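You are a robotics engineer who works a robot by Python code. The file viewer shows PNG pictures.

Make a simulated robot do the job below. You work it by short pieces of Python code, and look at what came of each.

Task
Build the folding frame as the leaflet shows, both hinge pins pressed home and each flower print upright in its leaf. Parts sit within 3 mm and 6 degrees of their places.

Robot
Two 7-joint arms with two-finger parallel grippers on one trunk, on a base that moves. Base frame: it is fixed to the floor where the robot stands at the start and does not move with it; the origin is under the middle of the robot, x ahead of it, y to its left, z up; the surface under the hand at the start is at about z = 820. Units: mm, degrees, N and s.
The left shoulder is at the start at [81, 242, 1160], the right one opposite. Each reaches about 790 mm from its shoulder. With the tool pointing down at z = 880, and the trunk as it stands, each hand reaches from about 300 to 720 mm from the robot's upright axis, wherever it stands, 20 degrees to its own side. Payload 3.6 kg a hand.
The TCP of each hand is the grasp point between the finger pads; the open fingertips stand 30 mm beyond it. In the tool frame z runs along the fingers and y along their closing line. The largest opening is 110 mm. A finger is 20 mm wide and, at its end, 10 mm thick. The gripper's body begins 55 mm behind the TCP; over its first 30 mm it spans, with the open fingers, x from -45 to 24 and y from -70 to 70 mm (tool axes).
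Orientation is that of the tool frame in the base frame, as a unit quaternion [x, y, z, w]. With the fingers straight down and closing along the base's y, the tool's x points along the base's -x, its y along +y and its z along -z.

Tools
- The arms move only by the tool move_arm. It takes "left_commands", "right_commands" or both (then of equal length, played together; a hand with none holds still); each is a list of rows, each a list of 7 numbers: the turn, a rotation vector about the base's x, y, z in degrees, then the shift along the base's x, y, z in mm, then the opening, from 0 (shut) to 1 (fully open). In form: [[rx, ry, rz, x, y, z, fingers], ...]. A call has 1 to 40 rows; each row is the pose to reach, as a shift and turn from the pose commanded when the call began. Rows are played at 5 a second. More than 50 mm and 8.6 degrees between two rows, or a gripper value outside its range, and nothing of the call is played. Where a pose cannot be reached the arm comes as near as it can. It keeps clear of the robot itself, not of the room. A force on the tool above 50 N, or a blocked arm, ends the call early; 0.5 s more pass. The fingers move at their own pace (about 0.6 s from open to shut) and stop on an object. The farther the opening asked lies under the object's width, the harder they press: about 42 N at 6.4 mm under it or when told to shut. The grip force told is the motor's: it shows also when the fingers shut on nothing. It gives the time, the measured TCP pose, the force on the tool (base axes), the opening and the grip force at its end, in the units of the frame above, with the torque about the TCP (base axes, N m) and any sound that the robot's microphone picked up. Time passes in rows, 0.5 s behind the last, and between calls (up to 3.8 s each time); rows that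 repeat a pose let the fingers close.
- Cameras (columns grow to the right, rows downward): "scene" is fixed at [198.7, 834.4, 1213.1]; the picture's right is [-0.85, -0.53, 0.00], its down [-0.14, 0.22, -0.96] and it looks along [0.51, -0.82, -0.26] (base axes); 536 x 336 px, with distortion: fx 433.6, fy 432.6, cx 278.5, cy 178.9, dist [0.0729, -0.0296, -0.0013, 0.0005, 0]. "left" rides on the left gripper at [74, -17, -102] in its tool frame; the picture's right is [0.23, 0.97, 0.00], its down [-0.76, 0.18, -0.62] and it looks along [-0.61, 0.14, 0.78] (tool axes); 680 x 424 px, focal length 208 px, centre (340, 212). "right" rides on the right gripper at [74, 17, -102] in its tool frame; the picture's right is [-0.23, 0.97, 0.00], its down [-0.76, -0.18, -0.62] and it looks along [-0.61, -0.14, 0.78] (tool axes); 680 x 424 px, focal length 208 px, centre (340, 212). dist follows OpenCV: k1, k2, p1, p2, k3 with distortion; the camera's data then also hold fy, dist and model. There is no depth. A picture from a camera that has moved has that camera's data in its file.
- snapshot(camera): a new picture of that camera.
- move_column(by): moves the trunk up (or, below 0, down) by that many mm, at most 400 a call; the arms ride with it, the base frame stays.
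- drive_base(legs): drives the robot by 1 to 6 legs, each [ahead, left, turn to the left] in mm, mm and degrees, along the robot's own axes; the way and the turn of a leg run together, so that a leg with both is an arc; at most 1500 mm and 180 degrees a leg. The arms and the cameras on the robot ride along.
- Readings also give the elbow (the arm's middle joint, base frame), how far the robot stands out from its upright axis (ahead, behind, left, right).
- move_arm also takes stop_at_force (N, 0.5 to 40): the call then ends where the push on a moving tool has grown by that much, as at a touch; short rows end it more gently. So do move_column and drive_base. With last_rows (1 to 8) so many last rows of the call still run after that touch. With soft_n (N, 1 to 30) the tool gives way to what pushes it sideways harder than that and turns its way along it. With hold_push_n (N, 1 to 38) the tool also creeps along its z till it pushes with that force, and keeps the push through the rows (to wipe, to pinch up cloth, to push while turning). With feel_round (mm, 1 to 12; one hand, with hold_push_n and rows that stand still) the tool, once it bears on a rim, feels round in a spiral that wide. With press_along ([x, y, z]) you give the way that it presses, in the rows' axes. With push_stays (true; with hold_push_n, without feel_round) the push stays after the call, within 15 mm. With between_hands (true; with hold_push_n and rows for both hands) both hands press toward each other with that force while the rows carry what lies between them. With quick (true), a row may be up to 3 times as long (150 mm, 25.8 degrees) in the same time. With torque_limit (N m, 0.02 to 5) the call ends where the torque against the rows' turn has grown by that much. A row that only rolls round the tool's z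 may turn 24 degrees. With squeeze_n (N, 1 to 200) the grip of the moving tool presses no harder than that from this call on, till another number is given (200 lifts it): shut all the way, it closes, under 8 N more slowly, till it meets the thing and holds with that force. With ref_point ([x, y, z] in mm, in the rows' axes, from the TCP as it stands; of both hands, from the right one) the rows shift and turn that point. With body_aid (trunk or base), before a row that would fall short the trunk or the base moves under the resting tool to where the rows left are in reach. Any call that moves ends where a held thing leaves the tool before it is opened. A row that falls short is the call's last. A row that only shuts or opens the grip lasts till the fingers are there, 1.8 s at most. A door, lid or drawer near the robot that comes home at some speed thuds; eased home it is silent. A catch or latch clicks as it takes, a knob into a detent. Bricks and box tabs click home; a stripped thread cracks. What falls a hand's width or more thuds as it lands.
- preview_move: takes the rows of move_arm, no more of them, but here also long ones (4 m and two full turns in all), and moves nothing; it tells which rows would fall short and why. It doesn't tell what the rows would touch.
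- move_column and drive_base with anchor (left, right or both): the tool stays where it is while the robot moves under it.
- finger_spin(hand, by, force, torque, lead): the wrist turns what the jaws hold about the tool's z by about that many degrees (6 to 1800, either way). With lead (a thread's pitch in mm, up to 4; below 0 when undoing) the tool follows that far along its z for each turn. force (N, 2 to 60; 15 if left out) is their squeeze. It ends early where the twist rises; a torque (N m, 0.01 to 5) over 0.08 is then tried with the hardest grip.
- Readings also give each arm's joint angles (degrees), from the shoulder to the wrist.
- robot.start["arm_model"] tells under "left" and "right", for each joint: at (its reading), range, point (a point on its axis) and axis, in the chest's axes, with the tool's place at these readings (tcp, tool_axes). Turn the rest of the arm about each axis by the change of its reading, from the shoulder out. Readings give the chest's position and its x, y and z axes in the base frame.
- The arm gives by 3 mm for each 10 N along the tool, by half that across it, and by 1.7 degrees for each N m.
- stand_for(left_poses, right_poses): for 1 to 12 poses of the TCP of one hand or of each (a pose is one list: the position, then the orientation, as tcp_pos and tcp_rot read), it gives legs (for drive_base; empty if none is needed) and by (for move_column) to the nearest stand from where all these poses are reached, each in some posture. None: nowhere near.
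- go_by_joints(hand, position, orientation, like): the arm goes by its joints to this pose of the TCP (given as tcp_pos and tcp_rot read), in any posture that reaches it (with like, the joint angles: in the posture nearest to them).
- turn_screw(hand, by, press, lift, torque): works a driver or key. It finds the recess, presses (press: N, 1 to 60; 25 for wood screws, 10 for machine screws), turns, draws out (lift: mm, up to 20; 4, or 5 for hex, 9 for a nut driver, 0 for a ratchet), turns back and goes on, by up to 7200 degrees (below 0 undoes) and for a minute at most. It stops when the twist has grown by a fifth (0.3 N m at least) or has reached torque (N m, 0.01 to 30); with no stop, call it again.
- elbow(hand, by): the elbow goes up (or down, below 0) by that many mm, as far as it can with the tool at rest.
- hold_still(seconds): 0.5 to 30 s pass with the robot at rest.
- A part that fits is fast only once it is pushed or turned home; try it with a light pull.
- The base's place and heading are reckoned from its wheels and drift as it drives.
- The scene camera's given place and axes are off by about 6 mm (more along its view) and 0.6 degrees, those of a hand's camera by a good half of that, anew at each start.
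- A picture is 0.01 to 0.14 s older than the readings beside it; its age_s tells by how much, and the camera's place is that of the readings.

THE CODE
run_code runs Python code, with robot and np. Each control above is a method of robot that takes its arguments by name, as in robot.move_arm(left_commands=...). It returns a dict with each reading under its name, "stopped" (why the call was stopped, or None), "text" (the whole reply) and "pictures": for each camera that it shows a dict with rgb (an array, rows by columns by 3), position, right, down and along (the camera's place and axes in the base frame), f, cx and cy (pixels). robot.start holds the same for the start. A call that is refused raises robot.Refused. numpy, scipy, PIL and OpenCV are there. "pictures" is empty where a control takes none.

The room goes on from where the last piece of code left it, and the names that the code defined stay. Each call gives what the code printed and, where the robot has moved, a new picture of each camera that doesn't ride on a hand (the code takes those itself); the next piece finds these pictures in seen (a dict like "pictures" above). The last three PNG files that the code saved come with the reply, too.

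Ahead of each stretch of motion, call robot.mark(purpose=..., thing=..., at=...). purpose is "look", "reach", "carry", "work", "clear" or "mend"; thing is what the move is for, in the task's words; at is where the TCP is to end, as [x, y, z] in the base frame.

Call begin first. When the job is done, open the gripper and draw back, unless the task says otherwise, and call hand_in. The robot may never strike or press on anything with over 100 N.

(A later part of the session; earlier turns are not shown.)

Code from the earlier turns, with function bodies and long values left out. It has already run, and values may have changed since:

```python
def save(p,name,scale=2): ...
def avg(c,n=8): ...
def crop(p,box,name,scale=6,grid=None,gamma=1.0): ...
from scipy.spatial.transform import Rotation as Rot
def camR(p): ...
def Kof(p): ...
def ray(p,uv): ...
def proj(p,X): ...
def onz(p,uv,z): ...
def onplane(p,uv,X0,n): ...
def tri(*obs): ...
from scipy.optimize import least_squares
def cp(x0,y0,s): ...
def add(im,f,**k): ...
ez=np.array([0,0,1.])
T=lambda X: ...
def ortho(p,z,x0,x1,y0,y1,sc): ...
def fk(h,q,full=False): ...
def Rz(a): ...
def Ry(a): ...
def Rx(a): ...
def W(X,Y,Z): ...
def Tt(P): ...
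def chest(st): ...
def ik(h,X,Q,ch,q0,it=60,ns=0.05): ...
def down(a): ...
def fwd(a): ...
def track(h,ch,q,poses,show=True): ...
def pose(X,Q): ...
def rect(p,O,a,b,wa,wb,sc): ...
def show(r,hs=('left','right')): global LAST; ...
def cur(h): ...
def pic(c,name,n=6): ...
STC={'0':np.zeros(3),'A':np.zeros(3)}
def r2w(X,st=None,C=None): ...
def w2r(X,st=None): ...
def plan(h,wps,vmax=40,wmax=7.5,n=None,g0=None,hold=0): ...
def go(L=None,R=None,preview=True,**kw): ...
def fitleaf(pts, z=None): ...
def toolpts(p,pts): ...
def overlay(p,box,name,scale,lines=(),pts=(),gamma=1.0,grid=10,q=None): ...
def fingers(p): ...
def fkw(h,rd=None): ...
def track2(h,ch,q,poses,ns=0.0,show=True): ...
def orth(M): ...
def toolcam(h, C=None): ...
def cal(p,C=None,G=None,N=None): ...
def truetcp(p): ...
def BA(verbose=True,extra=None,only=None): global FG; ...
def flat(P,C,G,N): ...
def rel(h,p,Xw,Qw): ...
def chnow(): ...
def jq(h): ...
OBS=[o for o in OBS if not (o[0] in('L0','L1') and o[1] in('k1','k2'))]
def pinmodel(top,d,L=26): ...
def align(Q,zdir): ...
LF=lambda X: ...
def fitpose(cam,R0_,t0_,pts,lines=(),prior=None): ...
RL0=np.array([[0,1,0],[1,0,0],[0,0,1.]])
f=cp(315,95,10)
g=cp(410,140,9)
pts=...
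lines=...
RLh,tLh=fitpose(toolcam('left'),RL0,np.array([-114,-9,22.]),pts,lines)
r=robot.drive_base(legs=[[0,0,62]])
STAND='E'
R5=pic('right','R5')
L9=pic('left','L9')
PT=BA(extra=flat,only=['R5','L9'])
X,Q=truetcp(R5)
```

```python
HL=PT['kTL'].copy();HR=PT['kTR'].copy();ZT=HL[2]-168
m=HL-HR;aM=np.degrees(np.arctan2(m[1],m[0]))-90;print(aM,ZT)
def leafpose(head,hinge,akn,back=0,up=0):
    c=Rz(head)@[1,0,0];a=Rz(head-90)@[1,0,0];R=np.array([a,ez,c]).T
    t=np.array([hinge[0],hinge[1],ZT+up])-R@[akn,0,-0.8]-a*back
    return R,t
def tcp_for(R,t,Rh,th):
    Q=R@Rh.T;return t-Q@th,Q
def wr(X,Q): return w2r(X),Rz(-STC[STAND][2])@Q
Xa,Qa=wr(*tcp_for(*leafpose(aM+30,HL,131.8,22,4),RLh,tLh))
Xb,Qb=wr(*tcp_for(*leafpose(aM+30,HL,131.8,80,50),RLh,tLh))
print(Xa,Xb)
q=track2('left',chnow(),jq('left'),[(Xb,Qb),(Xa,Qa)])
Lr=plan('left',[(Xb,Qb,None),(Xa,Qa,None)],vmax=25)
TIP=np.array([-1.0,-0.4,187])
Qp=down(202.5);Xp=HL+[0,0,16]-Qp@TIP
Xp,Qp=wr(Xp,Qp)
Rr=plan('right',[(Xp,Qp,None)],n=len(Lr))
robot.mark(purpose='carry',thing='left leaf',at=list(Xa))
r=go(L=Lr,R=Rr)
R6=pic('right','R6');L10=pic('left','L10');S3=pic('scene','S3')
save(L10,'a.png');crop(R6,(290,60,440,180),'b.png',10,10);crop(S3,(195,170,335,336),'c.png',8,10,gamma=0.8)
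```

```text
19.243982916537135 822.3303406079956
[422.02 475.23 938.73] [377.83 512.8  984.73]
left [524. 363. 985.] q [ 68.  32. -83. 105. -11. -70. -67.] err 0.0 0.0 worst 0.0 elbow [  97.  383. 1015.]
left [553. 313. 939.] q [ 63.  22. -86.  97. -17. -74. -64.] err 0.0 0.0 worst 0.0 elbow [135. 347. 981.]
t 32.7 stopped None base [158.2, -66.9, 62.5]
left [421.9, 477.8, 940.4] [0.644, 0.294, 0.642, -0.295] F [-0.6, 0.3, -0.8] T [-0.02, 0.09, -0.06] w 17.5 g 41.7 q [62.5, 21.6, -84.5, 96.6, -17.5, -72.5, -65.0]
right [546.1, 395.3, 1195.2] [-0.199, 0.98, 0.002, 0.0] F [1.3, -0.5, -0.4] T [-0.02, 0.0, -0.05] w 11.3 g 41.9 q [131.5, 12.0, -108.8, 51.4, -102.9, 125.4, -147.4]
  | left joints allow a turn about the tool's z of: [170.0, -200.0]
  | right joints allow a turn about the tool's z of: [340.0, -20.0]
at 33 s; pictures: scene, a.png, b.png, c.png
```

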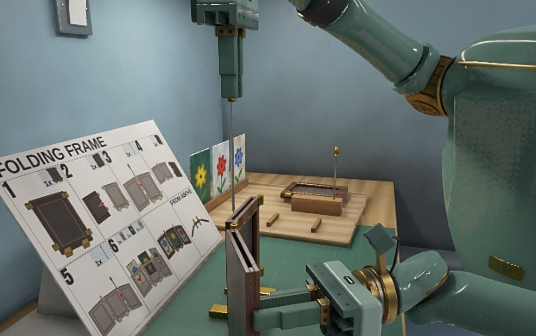

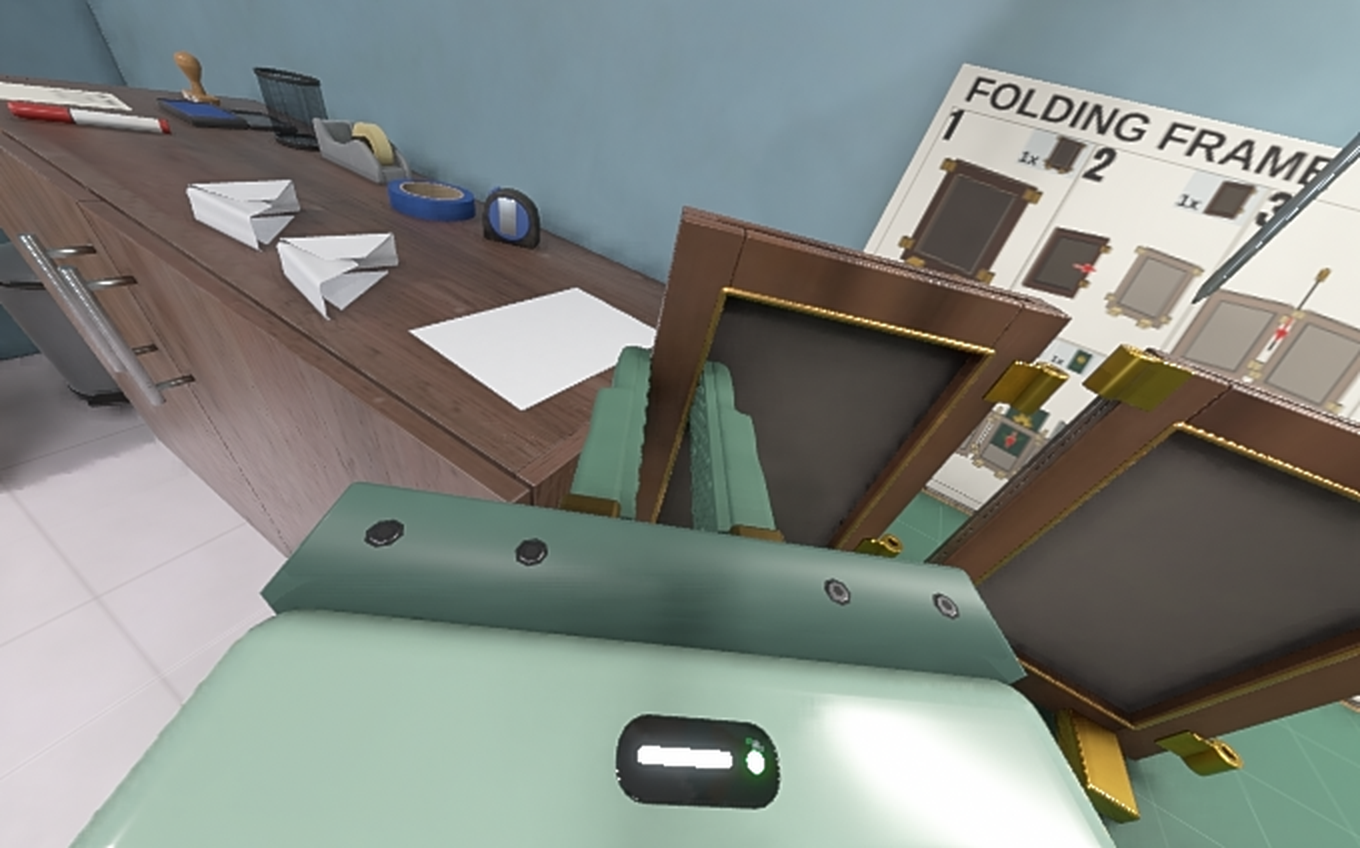

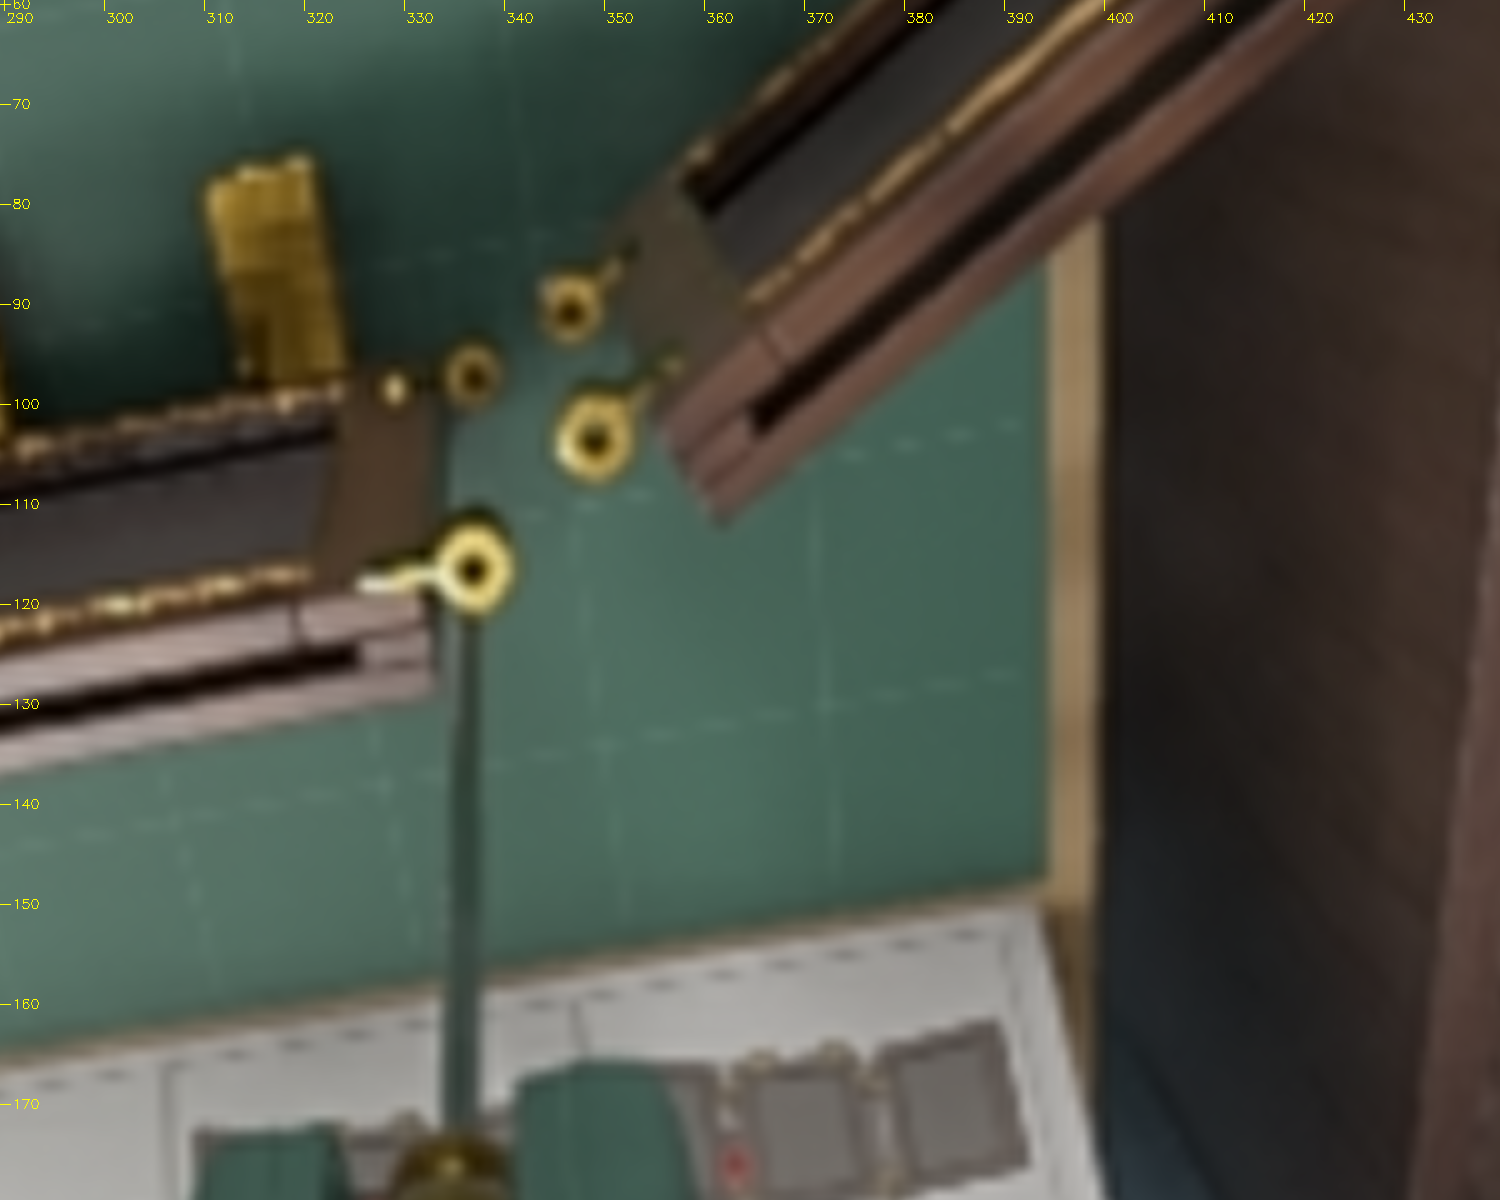

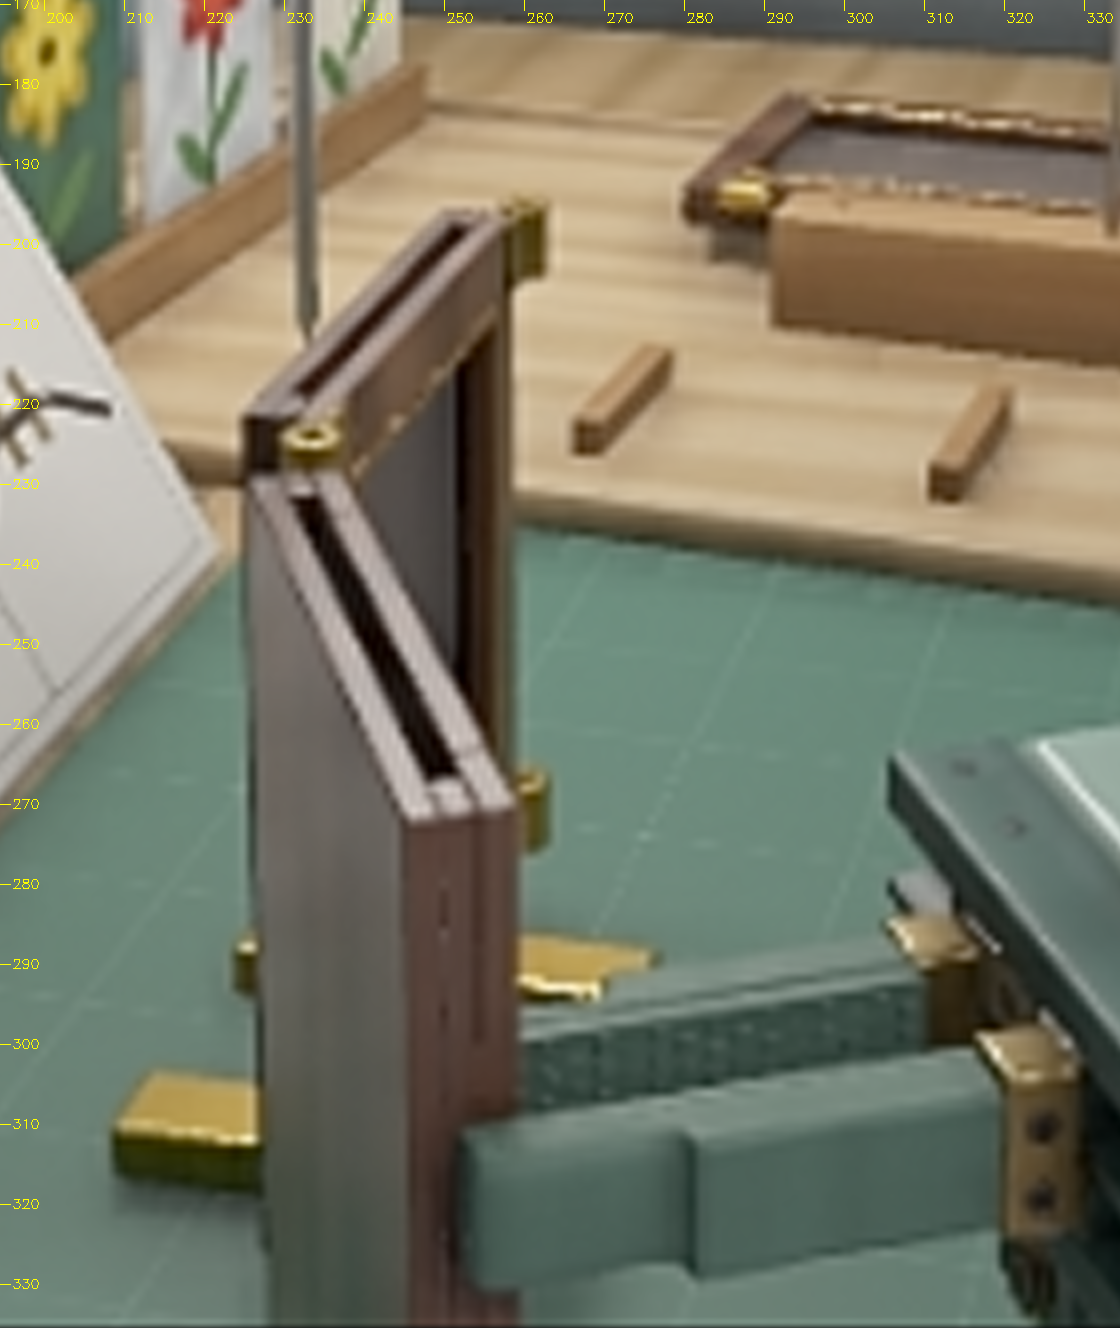

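```python
crop(R6,(325,82,362,127),'a.png',28,5)
crop(L10,(485,135,625,225),'b.png',11,10,gamma=0.75)
crop(L10,(520,325,640,420),'c.png',11,10,gamma=0.75)
```

```text
at 33 s; pictures: a.png, b.png, c.png
```

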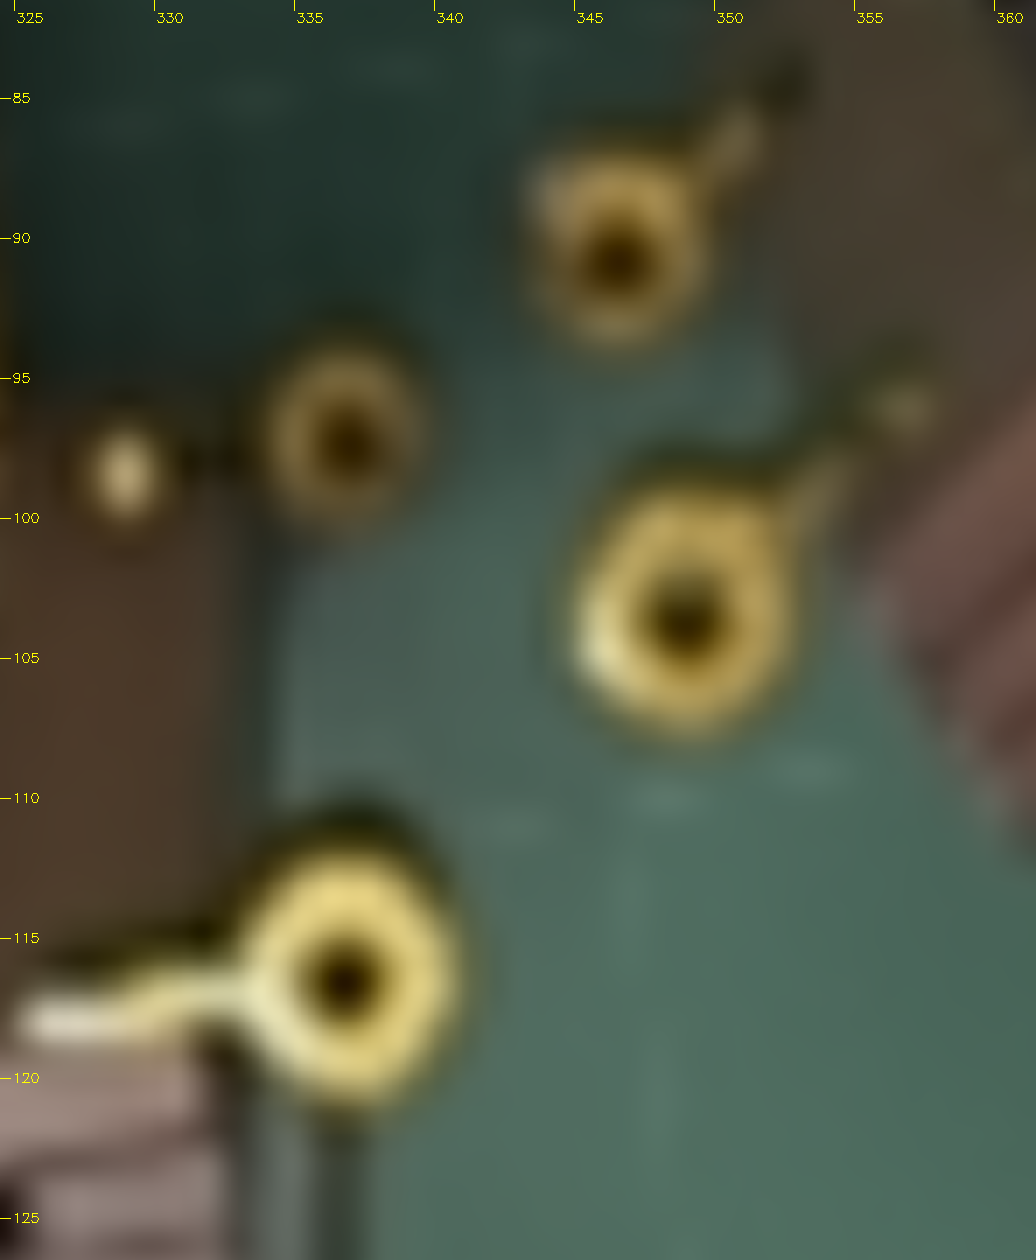

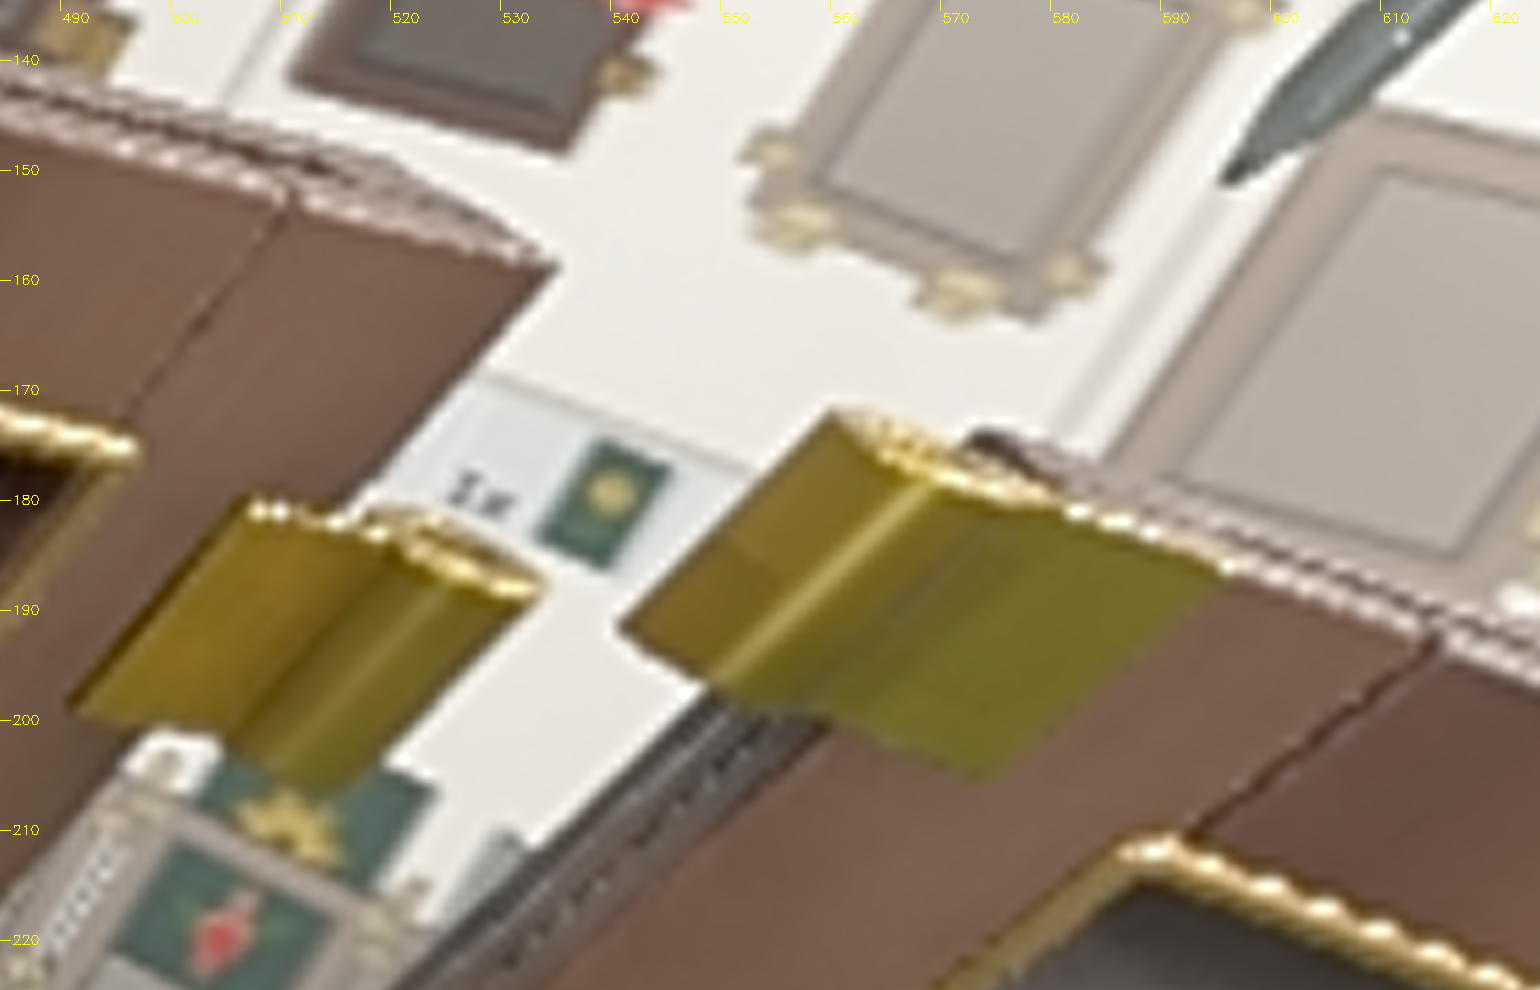

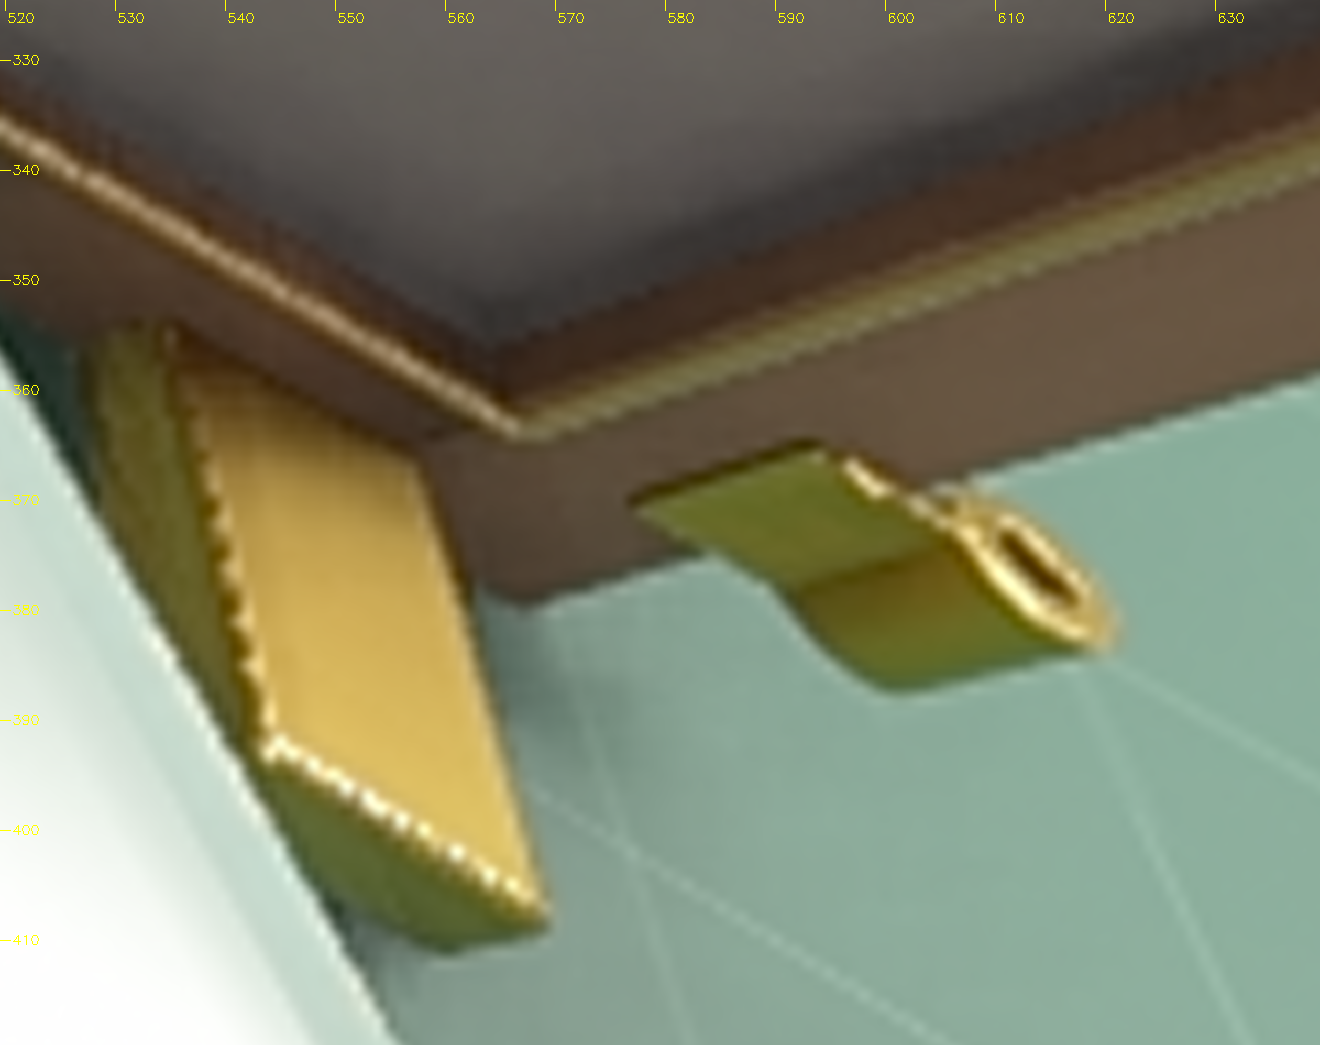

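```python
add('R6',cp(325,82,28),kTL=(346,978),kBL=(349,440),wU1=(687,615),wL1=(618,256))
add('R6',cp(290,60,10),fLm=(205,183),fLp=(316,157),mBL=(438,689),wIB=(722,526),wIF=(661,428))
OBS.append(('R6','tip1',np.array([336.4,120.4])))
add('L10',cp(485,135,11),kTL=(909,447),wU1=(463,557),tip1=(1226,183),wIF=(560,266))
add('L10',cp(410,140,9),wL1=(324,1179))
add('L10',cp(520,325,11),kBR=(1031,566),fRp=(272,745),fRm=(548,912))
add('L10',cp(315,95,10),wOF=(264,152))
add('S3',cp(195,170,8),tip1=(307,345),wOF=(516,809),wIB=(249,478),wIF=(346,474))
PT=BA(extra=flat,only=['R6','L10'])
HL=PT['kTL'].copy()
print('upper',PT['wU1']-HL,'lower',PT['wL1']-HL,'tip',PT['tip1']-HL)
print('kTL bottom',onplane(cal(L10),cp(485,135,11)(700,665),HL,Rz(5)@[1,0,0])-HL)
X,Q=truetcp(L10)
for n,m_ in [('wU1',(131.8,151.4,-.8)),('wL1',(131.8,52,-.8)),('wOF',(0,168,0)),('wIF',(124,168,0))]: print(n,Q.T@(PT[n]-X),RLh@m_+tLh)
print((Q@RLh).round(4).tolist(), X+Q@tLh, X+Q@(tLh+RLh@[124,0,0]),HL[2]-168)
```

```text
{'scene': array([ 1.81,  2.67, -4.15,  0.14, -0.09,  0.21]), 'left': array([ 3.67, -5.23, -3.78,  0.13, -0.01,  0.11]), 'right': array([ 2.22, -1.05,  1.28,  0.28, -0.35, -0.31])} {'0': array([0., 0., 0.]), 'A': array([ 0.44, -1.  ,  0.11]), 'E': array([ 0.37, -5.84, -0.39])} [ 9.46  0.91 29.58] {'R6': array([-0.22, -0.35, -0.01,  0.01, -0.01,  0.03]), 'L10': array([ 0.14,  0.2 , -0.11,  0.01,  0.02, -0.07])}
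fLm [528.7 336.  832.6] S0(0.5,0.3) L0(-0.0,0.4) R0(0.0,0.2) L1(0.6,0.1) R5(-0.3,-0.1) R6(-0.1,0.2)
fLp [521.4 355.6 833.8] S0(-0.0,0.4) L0(-0.4,0.1) R0(0.4,-0.0) L1(0.1,-0.4) R5(-0.0,0.2) R6(-0.4,0.3)
fRm [552.1 270.7 832.4] S0(-0.3,0.1) L0(0.2,-0.0) R0(0.2,0.0) L1(0.3,0.6) R5(0.0,0.2) L10(0.0,0.5)
fRp [544.4 289.7 833.5] S0(0.2,-0.7) L0(-0.2,-0.2) R0(0.1,-0.1) L1(-0.0,0.0) R5(-0.3,0.2) L10(-0.3,-0.0)
kBL [547.9 390.9 857. ] S0(0.4,0.6) L0(0.3,0.2) R0(-0.2,0.6) L1(0.1,0.4) R5(0.1,0.1) R6(0.3,-0.0)
kBR [593.7 258.9 857. ] S0(0.0,0.1) L0(0.0,-0.1) R0(0.4,-0.2) L1(-0.0,-0.1) R5(-0.1,-0.0) L9(0.1,0.1) L10(0.1,-0.4)
kTL [548.  391.  990.2] S0(0.0,-0.1) L0(0.2,0.0) L1(0.1,0.2) R5(0.1,-0.0) L9(-0.2,-0.1) R6(0.4,-0.2) L10(0.5,0.2)
mBL [565.  388.6 990.2] S0(-0.2,-0.3) L0(0.1,0.2) L1(-0.5,-0.2) R5(-0.1,-0.5) R6(0.5,0.1)
tip1 [ 549.1  389.8 1007.6] R6(-0.1,0.1) L10(-0.2,0.0) S3(0.2,-0.6)
wIB [536.4 422.3 995.9] R6(0.0,0.0) S3(0.1,0.0)
wIF [525.9 410.7 995.2] R6(-0.7,-0.4) L10(-0.2,-0.1) S3(-0.4,-0.2)
wL1 [531.5 405.7 878.6] R6(0.4,0.1) L10(0.1,0.1)
wOF [433.9 493.5 995. ] L10(0.1,-0.1) S3(0.1,0.4)
wU1 [532.1 404.5 978.1] R6(-0.3,-0.1) L10(-0.1,-0.1)
upper [-15.91  13.5  -12.18] lower [ -16.51   14.69 -111.62] tip [ 1.06 -1.24 17.33]
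kTL bottom [  0.03  -0.32 -15.65]
wU1 [ 38.41 124.09  19.32] [ 39.01 123.08  19.33]
wL1 [-61.03 123.09  19.87] [-60.39 123.05  19.62]
wOF [55.02 -8.46 21.45] [55.66 -8.71 19.81]
wIF [ 55.56 115.28  19.9 ] [ 55.62 115.29  20.07]
[[0.7532, 0.0004, 0.6577], [-0.6577, -0.0036, 0.7532], [-0.0027, 1.0, 0.0025]] [432.55 493.03 827.63] [525.95 411.47 827.29] 822.246212181173
at 33 s; pictures: none, as the robot has not moved
```

```python
f=cp(325,82,28);c_=cal(R6)
A_=onz(c_,f(346,978),990.2);B_=onz(c_,f(349,440),857.0);U_=onz(c_,f(687,615),978.1);D_=onz(c_,f(618,256),878.6)
aa=Rz(aM-60)@[1,0,0];cc=Rz(aM+30)@[1,0,0]
for n,P_ in dict(T=A_,B=B_,U=U_,D=D_).items(): print(n,P_,(P_-A_)@aa,(P_-A_)@cc)
print('tri',[((PT[n]-HL)@aa,(PT[n]-HL)@cc) for n in ('wU1','wL1','tip1')])
print(cur('left')[1]@RLh, cur('left')[0], w2r(truetcp(L10)[0]))
```

```text
T [548.39 390.47 990.2 ] 0.0 0.0
B [548.08 390.48 857.  ] -0.23786272266091874 -0.19900882695254632
U [532.1  404.95 978.1 ] -21.7893679906596 0.33322187261213804
D [531.51 404.95 878.6 ] -22.235808005394254 -0.04650953889189734
tri [(np.float64(-20.862585620885206), np.float64(-0.1615754998641392)), (np.float64(-22.095302336973223), np.float64(0.3487986787902329)), (np.float64(1.612671731196481), np.float64(-0.25164545395564564))]
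[[ 0.76  0.    0.65]
 [-0.65 -0.    0.76]
 [-0.    1.    0.  ]] [421.9 477.8 940.4] [423.06 476.5  939.96]
at 33 s; pictures: none, as the robot has not moved
```

```python
def nudge(d,rv=(0,0,0),n=4,g=0.0,hold=0):
    d=Rz(-STC[STAND][2])@np.array(d,float);rv=Rz(-STC[STAND][2])@np.array(rv,float)
    s=[(1-np.cos(np.pi*k/n))/2 for k in range(1,n+1)]+[1]*hold
    return [[float(x) for x in list(rv*k)+list(d*k)]+[g] for k in s]
robot.mark(purpose='carry',thing='left leaf',at=list(cur('left')[0]+aa*21.6-ez*4.7))
r=go(L=nudge(aa*9-cc*0.15-ez*4.7,n=4),preview=False)
R7=pic('right','R7');L11=pic('left','L11')
crop(R7,(325,82,362,127),'a.png',28,5)
crop(L11,(485,135,625,225),'b.png',11,10,gamma=0.75)
```

```text
t 33.7 stopped None base [158.2, -66.9, 62.5]
left [428.9, 472.5, 935.5] [0.644, 0.294, 0.642, -0.294] F [-0.4, -0.4, -1.2] T [0.02, 0.08, 0.0] w 17.5 g 41.6 q [61.8, 20.1, -84.6, 95.4, -18.2, -72.9, -64.7]
  | left joints allow a turn about the tool's z of: [170.0, -200.0]
at 34 s; pictures: scene, a.png, b.png
```

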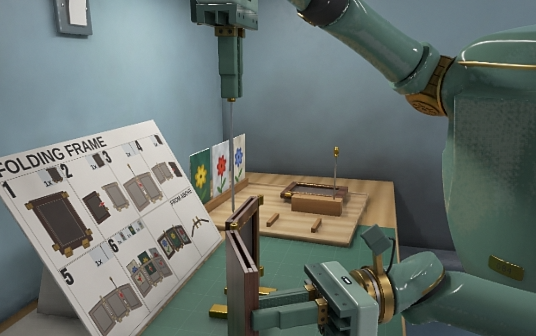

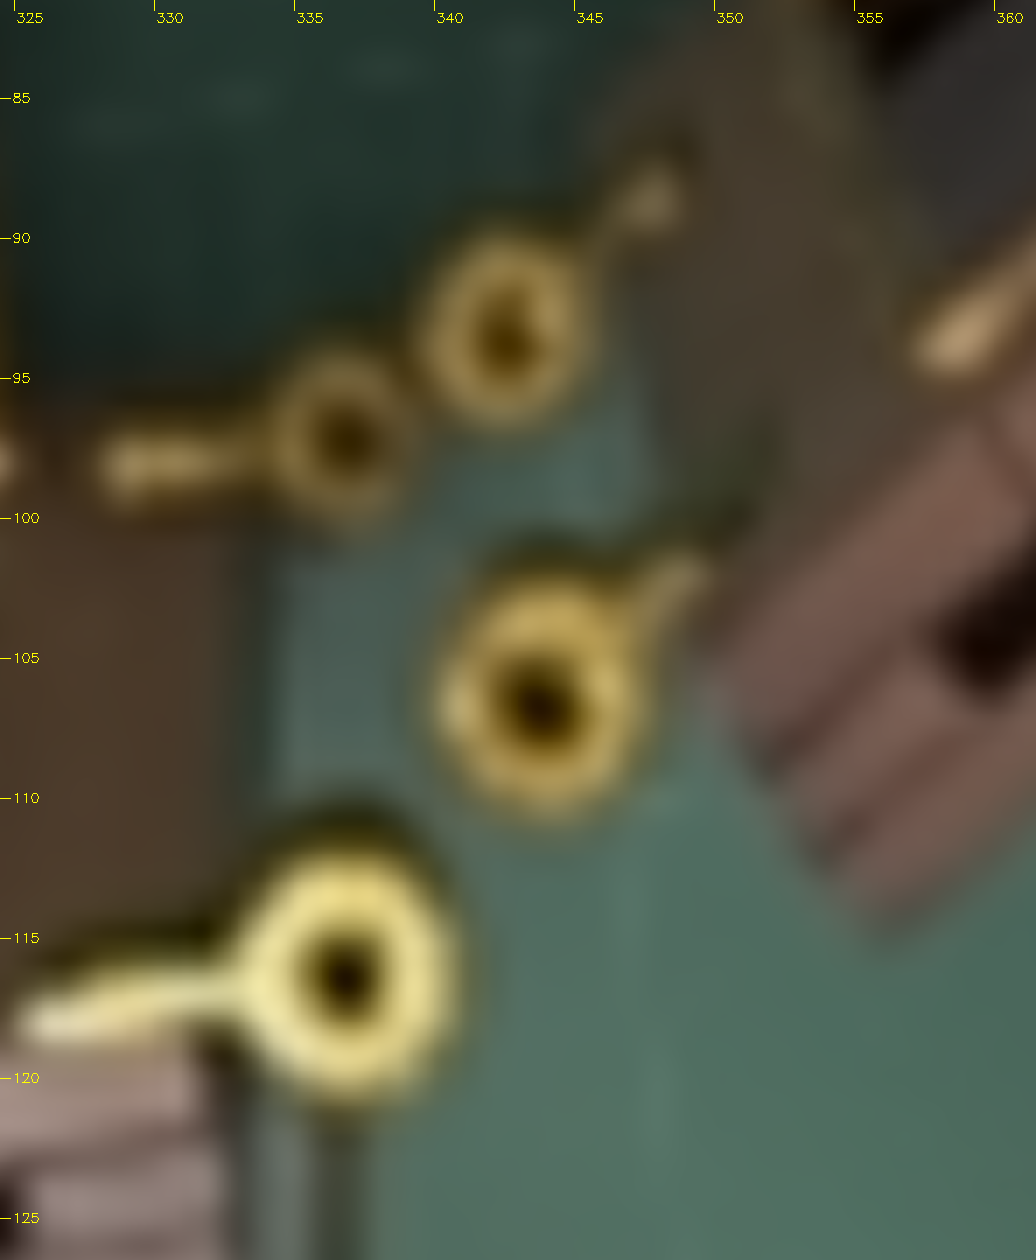

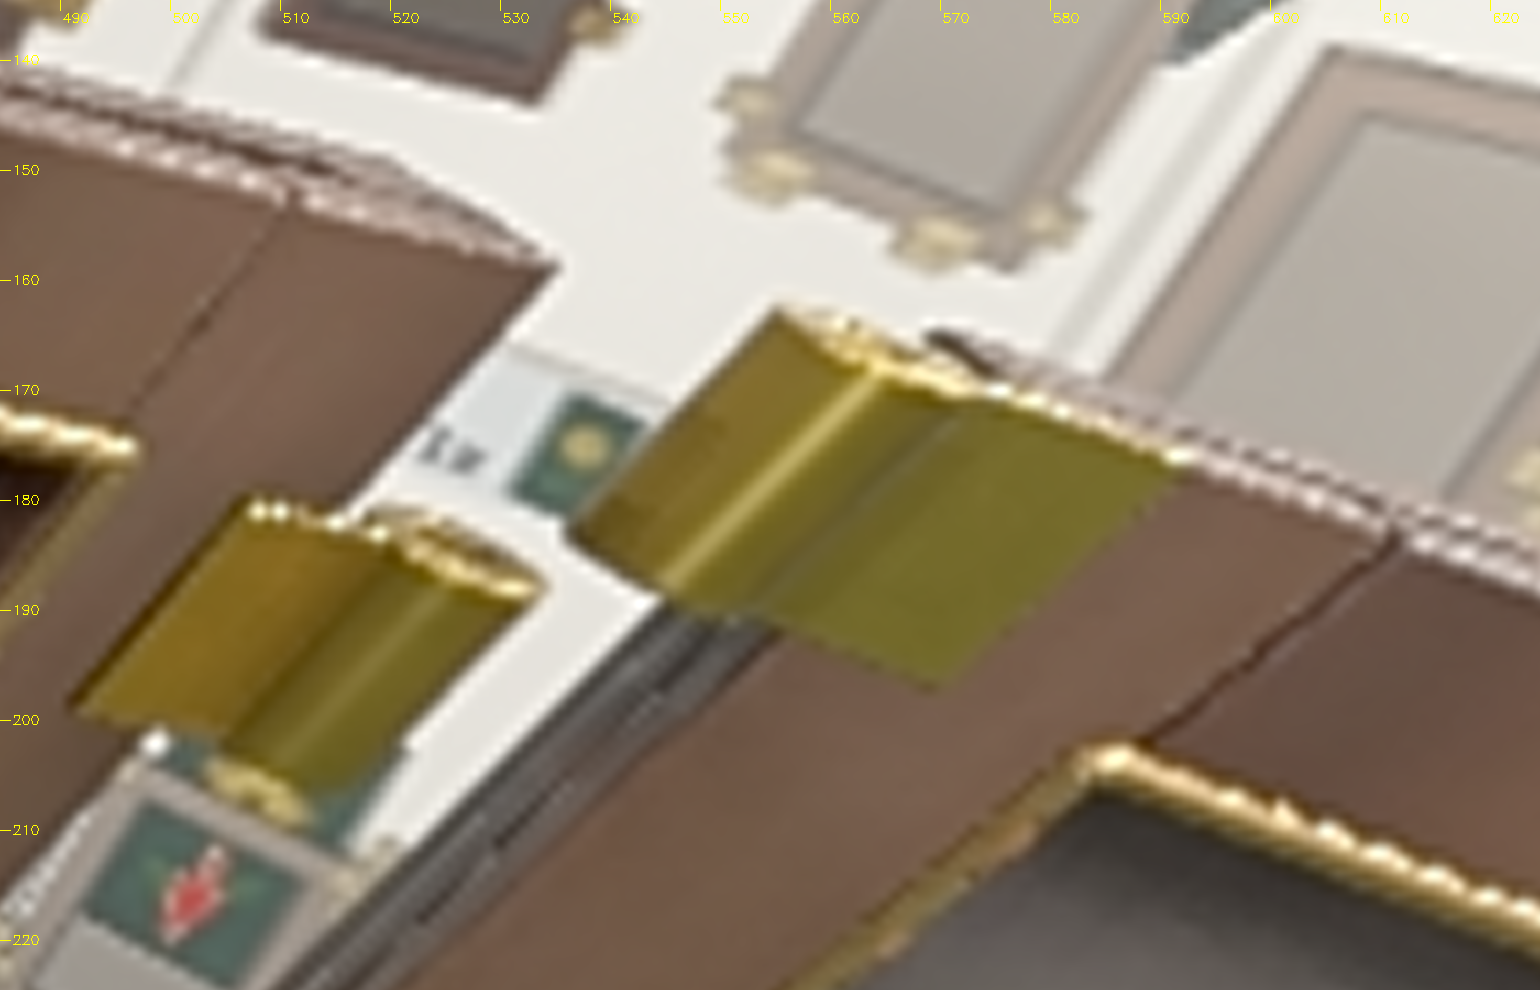

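```python
f=cp(325,82,28);c_=cal(R7)
A_=onz(c_,f(348,974),990.2);B_=onz(c_,f(349,438),857.0);U_=onz(c_,f(541,700),973.4);D_=onz(c_,f(506,338),874)
for n,P_ in dict(T=A_,B=B_,U=U_,D=D_).items(): print(n,P_,(P_-A_)@aa,(P_-A_)@cc)
tc=toolcam('left');g=cp(485,135,11)
for n,uv in dict(wtop=(463,557),wR=(548,587),mtop=(857,348),mbot=(645,572),mbotL=(563,535),wL=(378,527)).items(): print(n,onplane(tc,g(*uv),[0,0,19.4],[0,0,1]))
```

```text
T [548.48 390.83 990.2 ] 0.0 0.0
B [548.2  390.69 857.  ] -0.11799949932984233 -0.28513526002238826
U [538.27 399.07 973.4 ] -13.114142628765519 -0.4149131138537619
D [538.07 399.26 874.  ] -13.389766921206983 -0.4057960337935768
wtop [ 38.34 124.29  19.4 ]
wR [ 37.71 131.09  19.4 ]
mtop [ 55.32 135.52  19.4 ]
mbot [ 39.98 136.04  19.4 ]
mbotL [ 41.04 129.01  19.4 ]
wL [ 38.95 117.62  19.4 ]
at 34 s; pictures: none, as the robot has not moved
```

```python
r=go(L=nudge(aa*13.1+cc*0.35,n=5),preview=False,stop_at_force=3)
R8=pic('right','R8');L12=pic('left','L12');S4=pic('scene','S4')
crop(R8,(318,82,362,132),'a.png',24,5)
crop(L12,(485,115,605,225),'b.png',11,10,gamma=0.75)
crop(S4,(215,190,265,250),'c.png',18,5,gamma=0.75)
```

```text
t 35.0 stopped None base [158.2, -66.9, 62.5]
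left [439.6, 463.2, 934.4] [0.645, 0.294, 0.641, -0.296] F [0.1, -0.7, -1.2] T [0.02, 0.07, 0.0] w 17.5 g 42.5 q [61.5, 18.0, -84.4, 94.4, -18.0, -73.8, -65.2]
  | left joints allow a turn about the tool's z of: [170.0, -190.0]
at 35 s; pictures: scene, a.png, b.png, c.png
```

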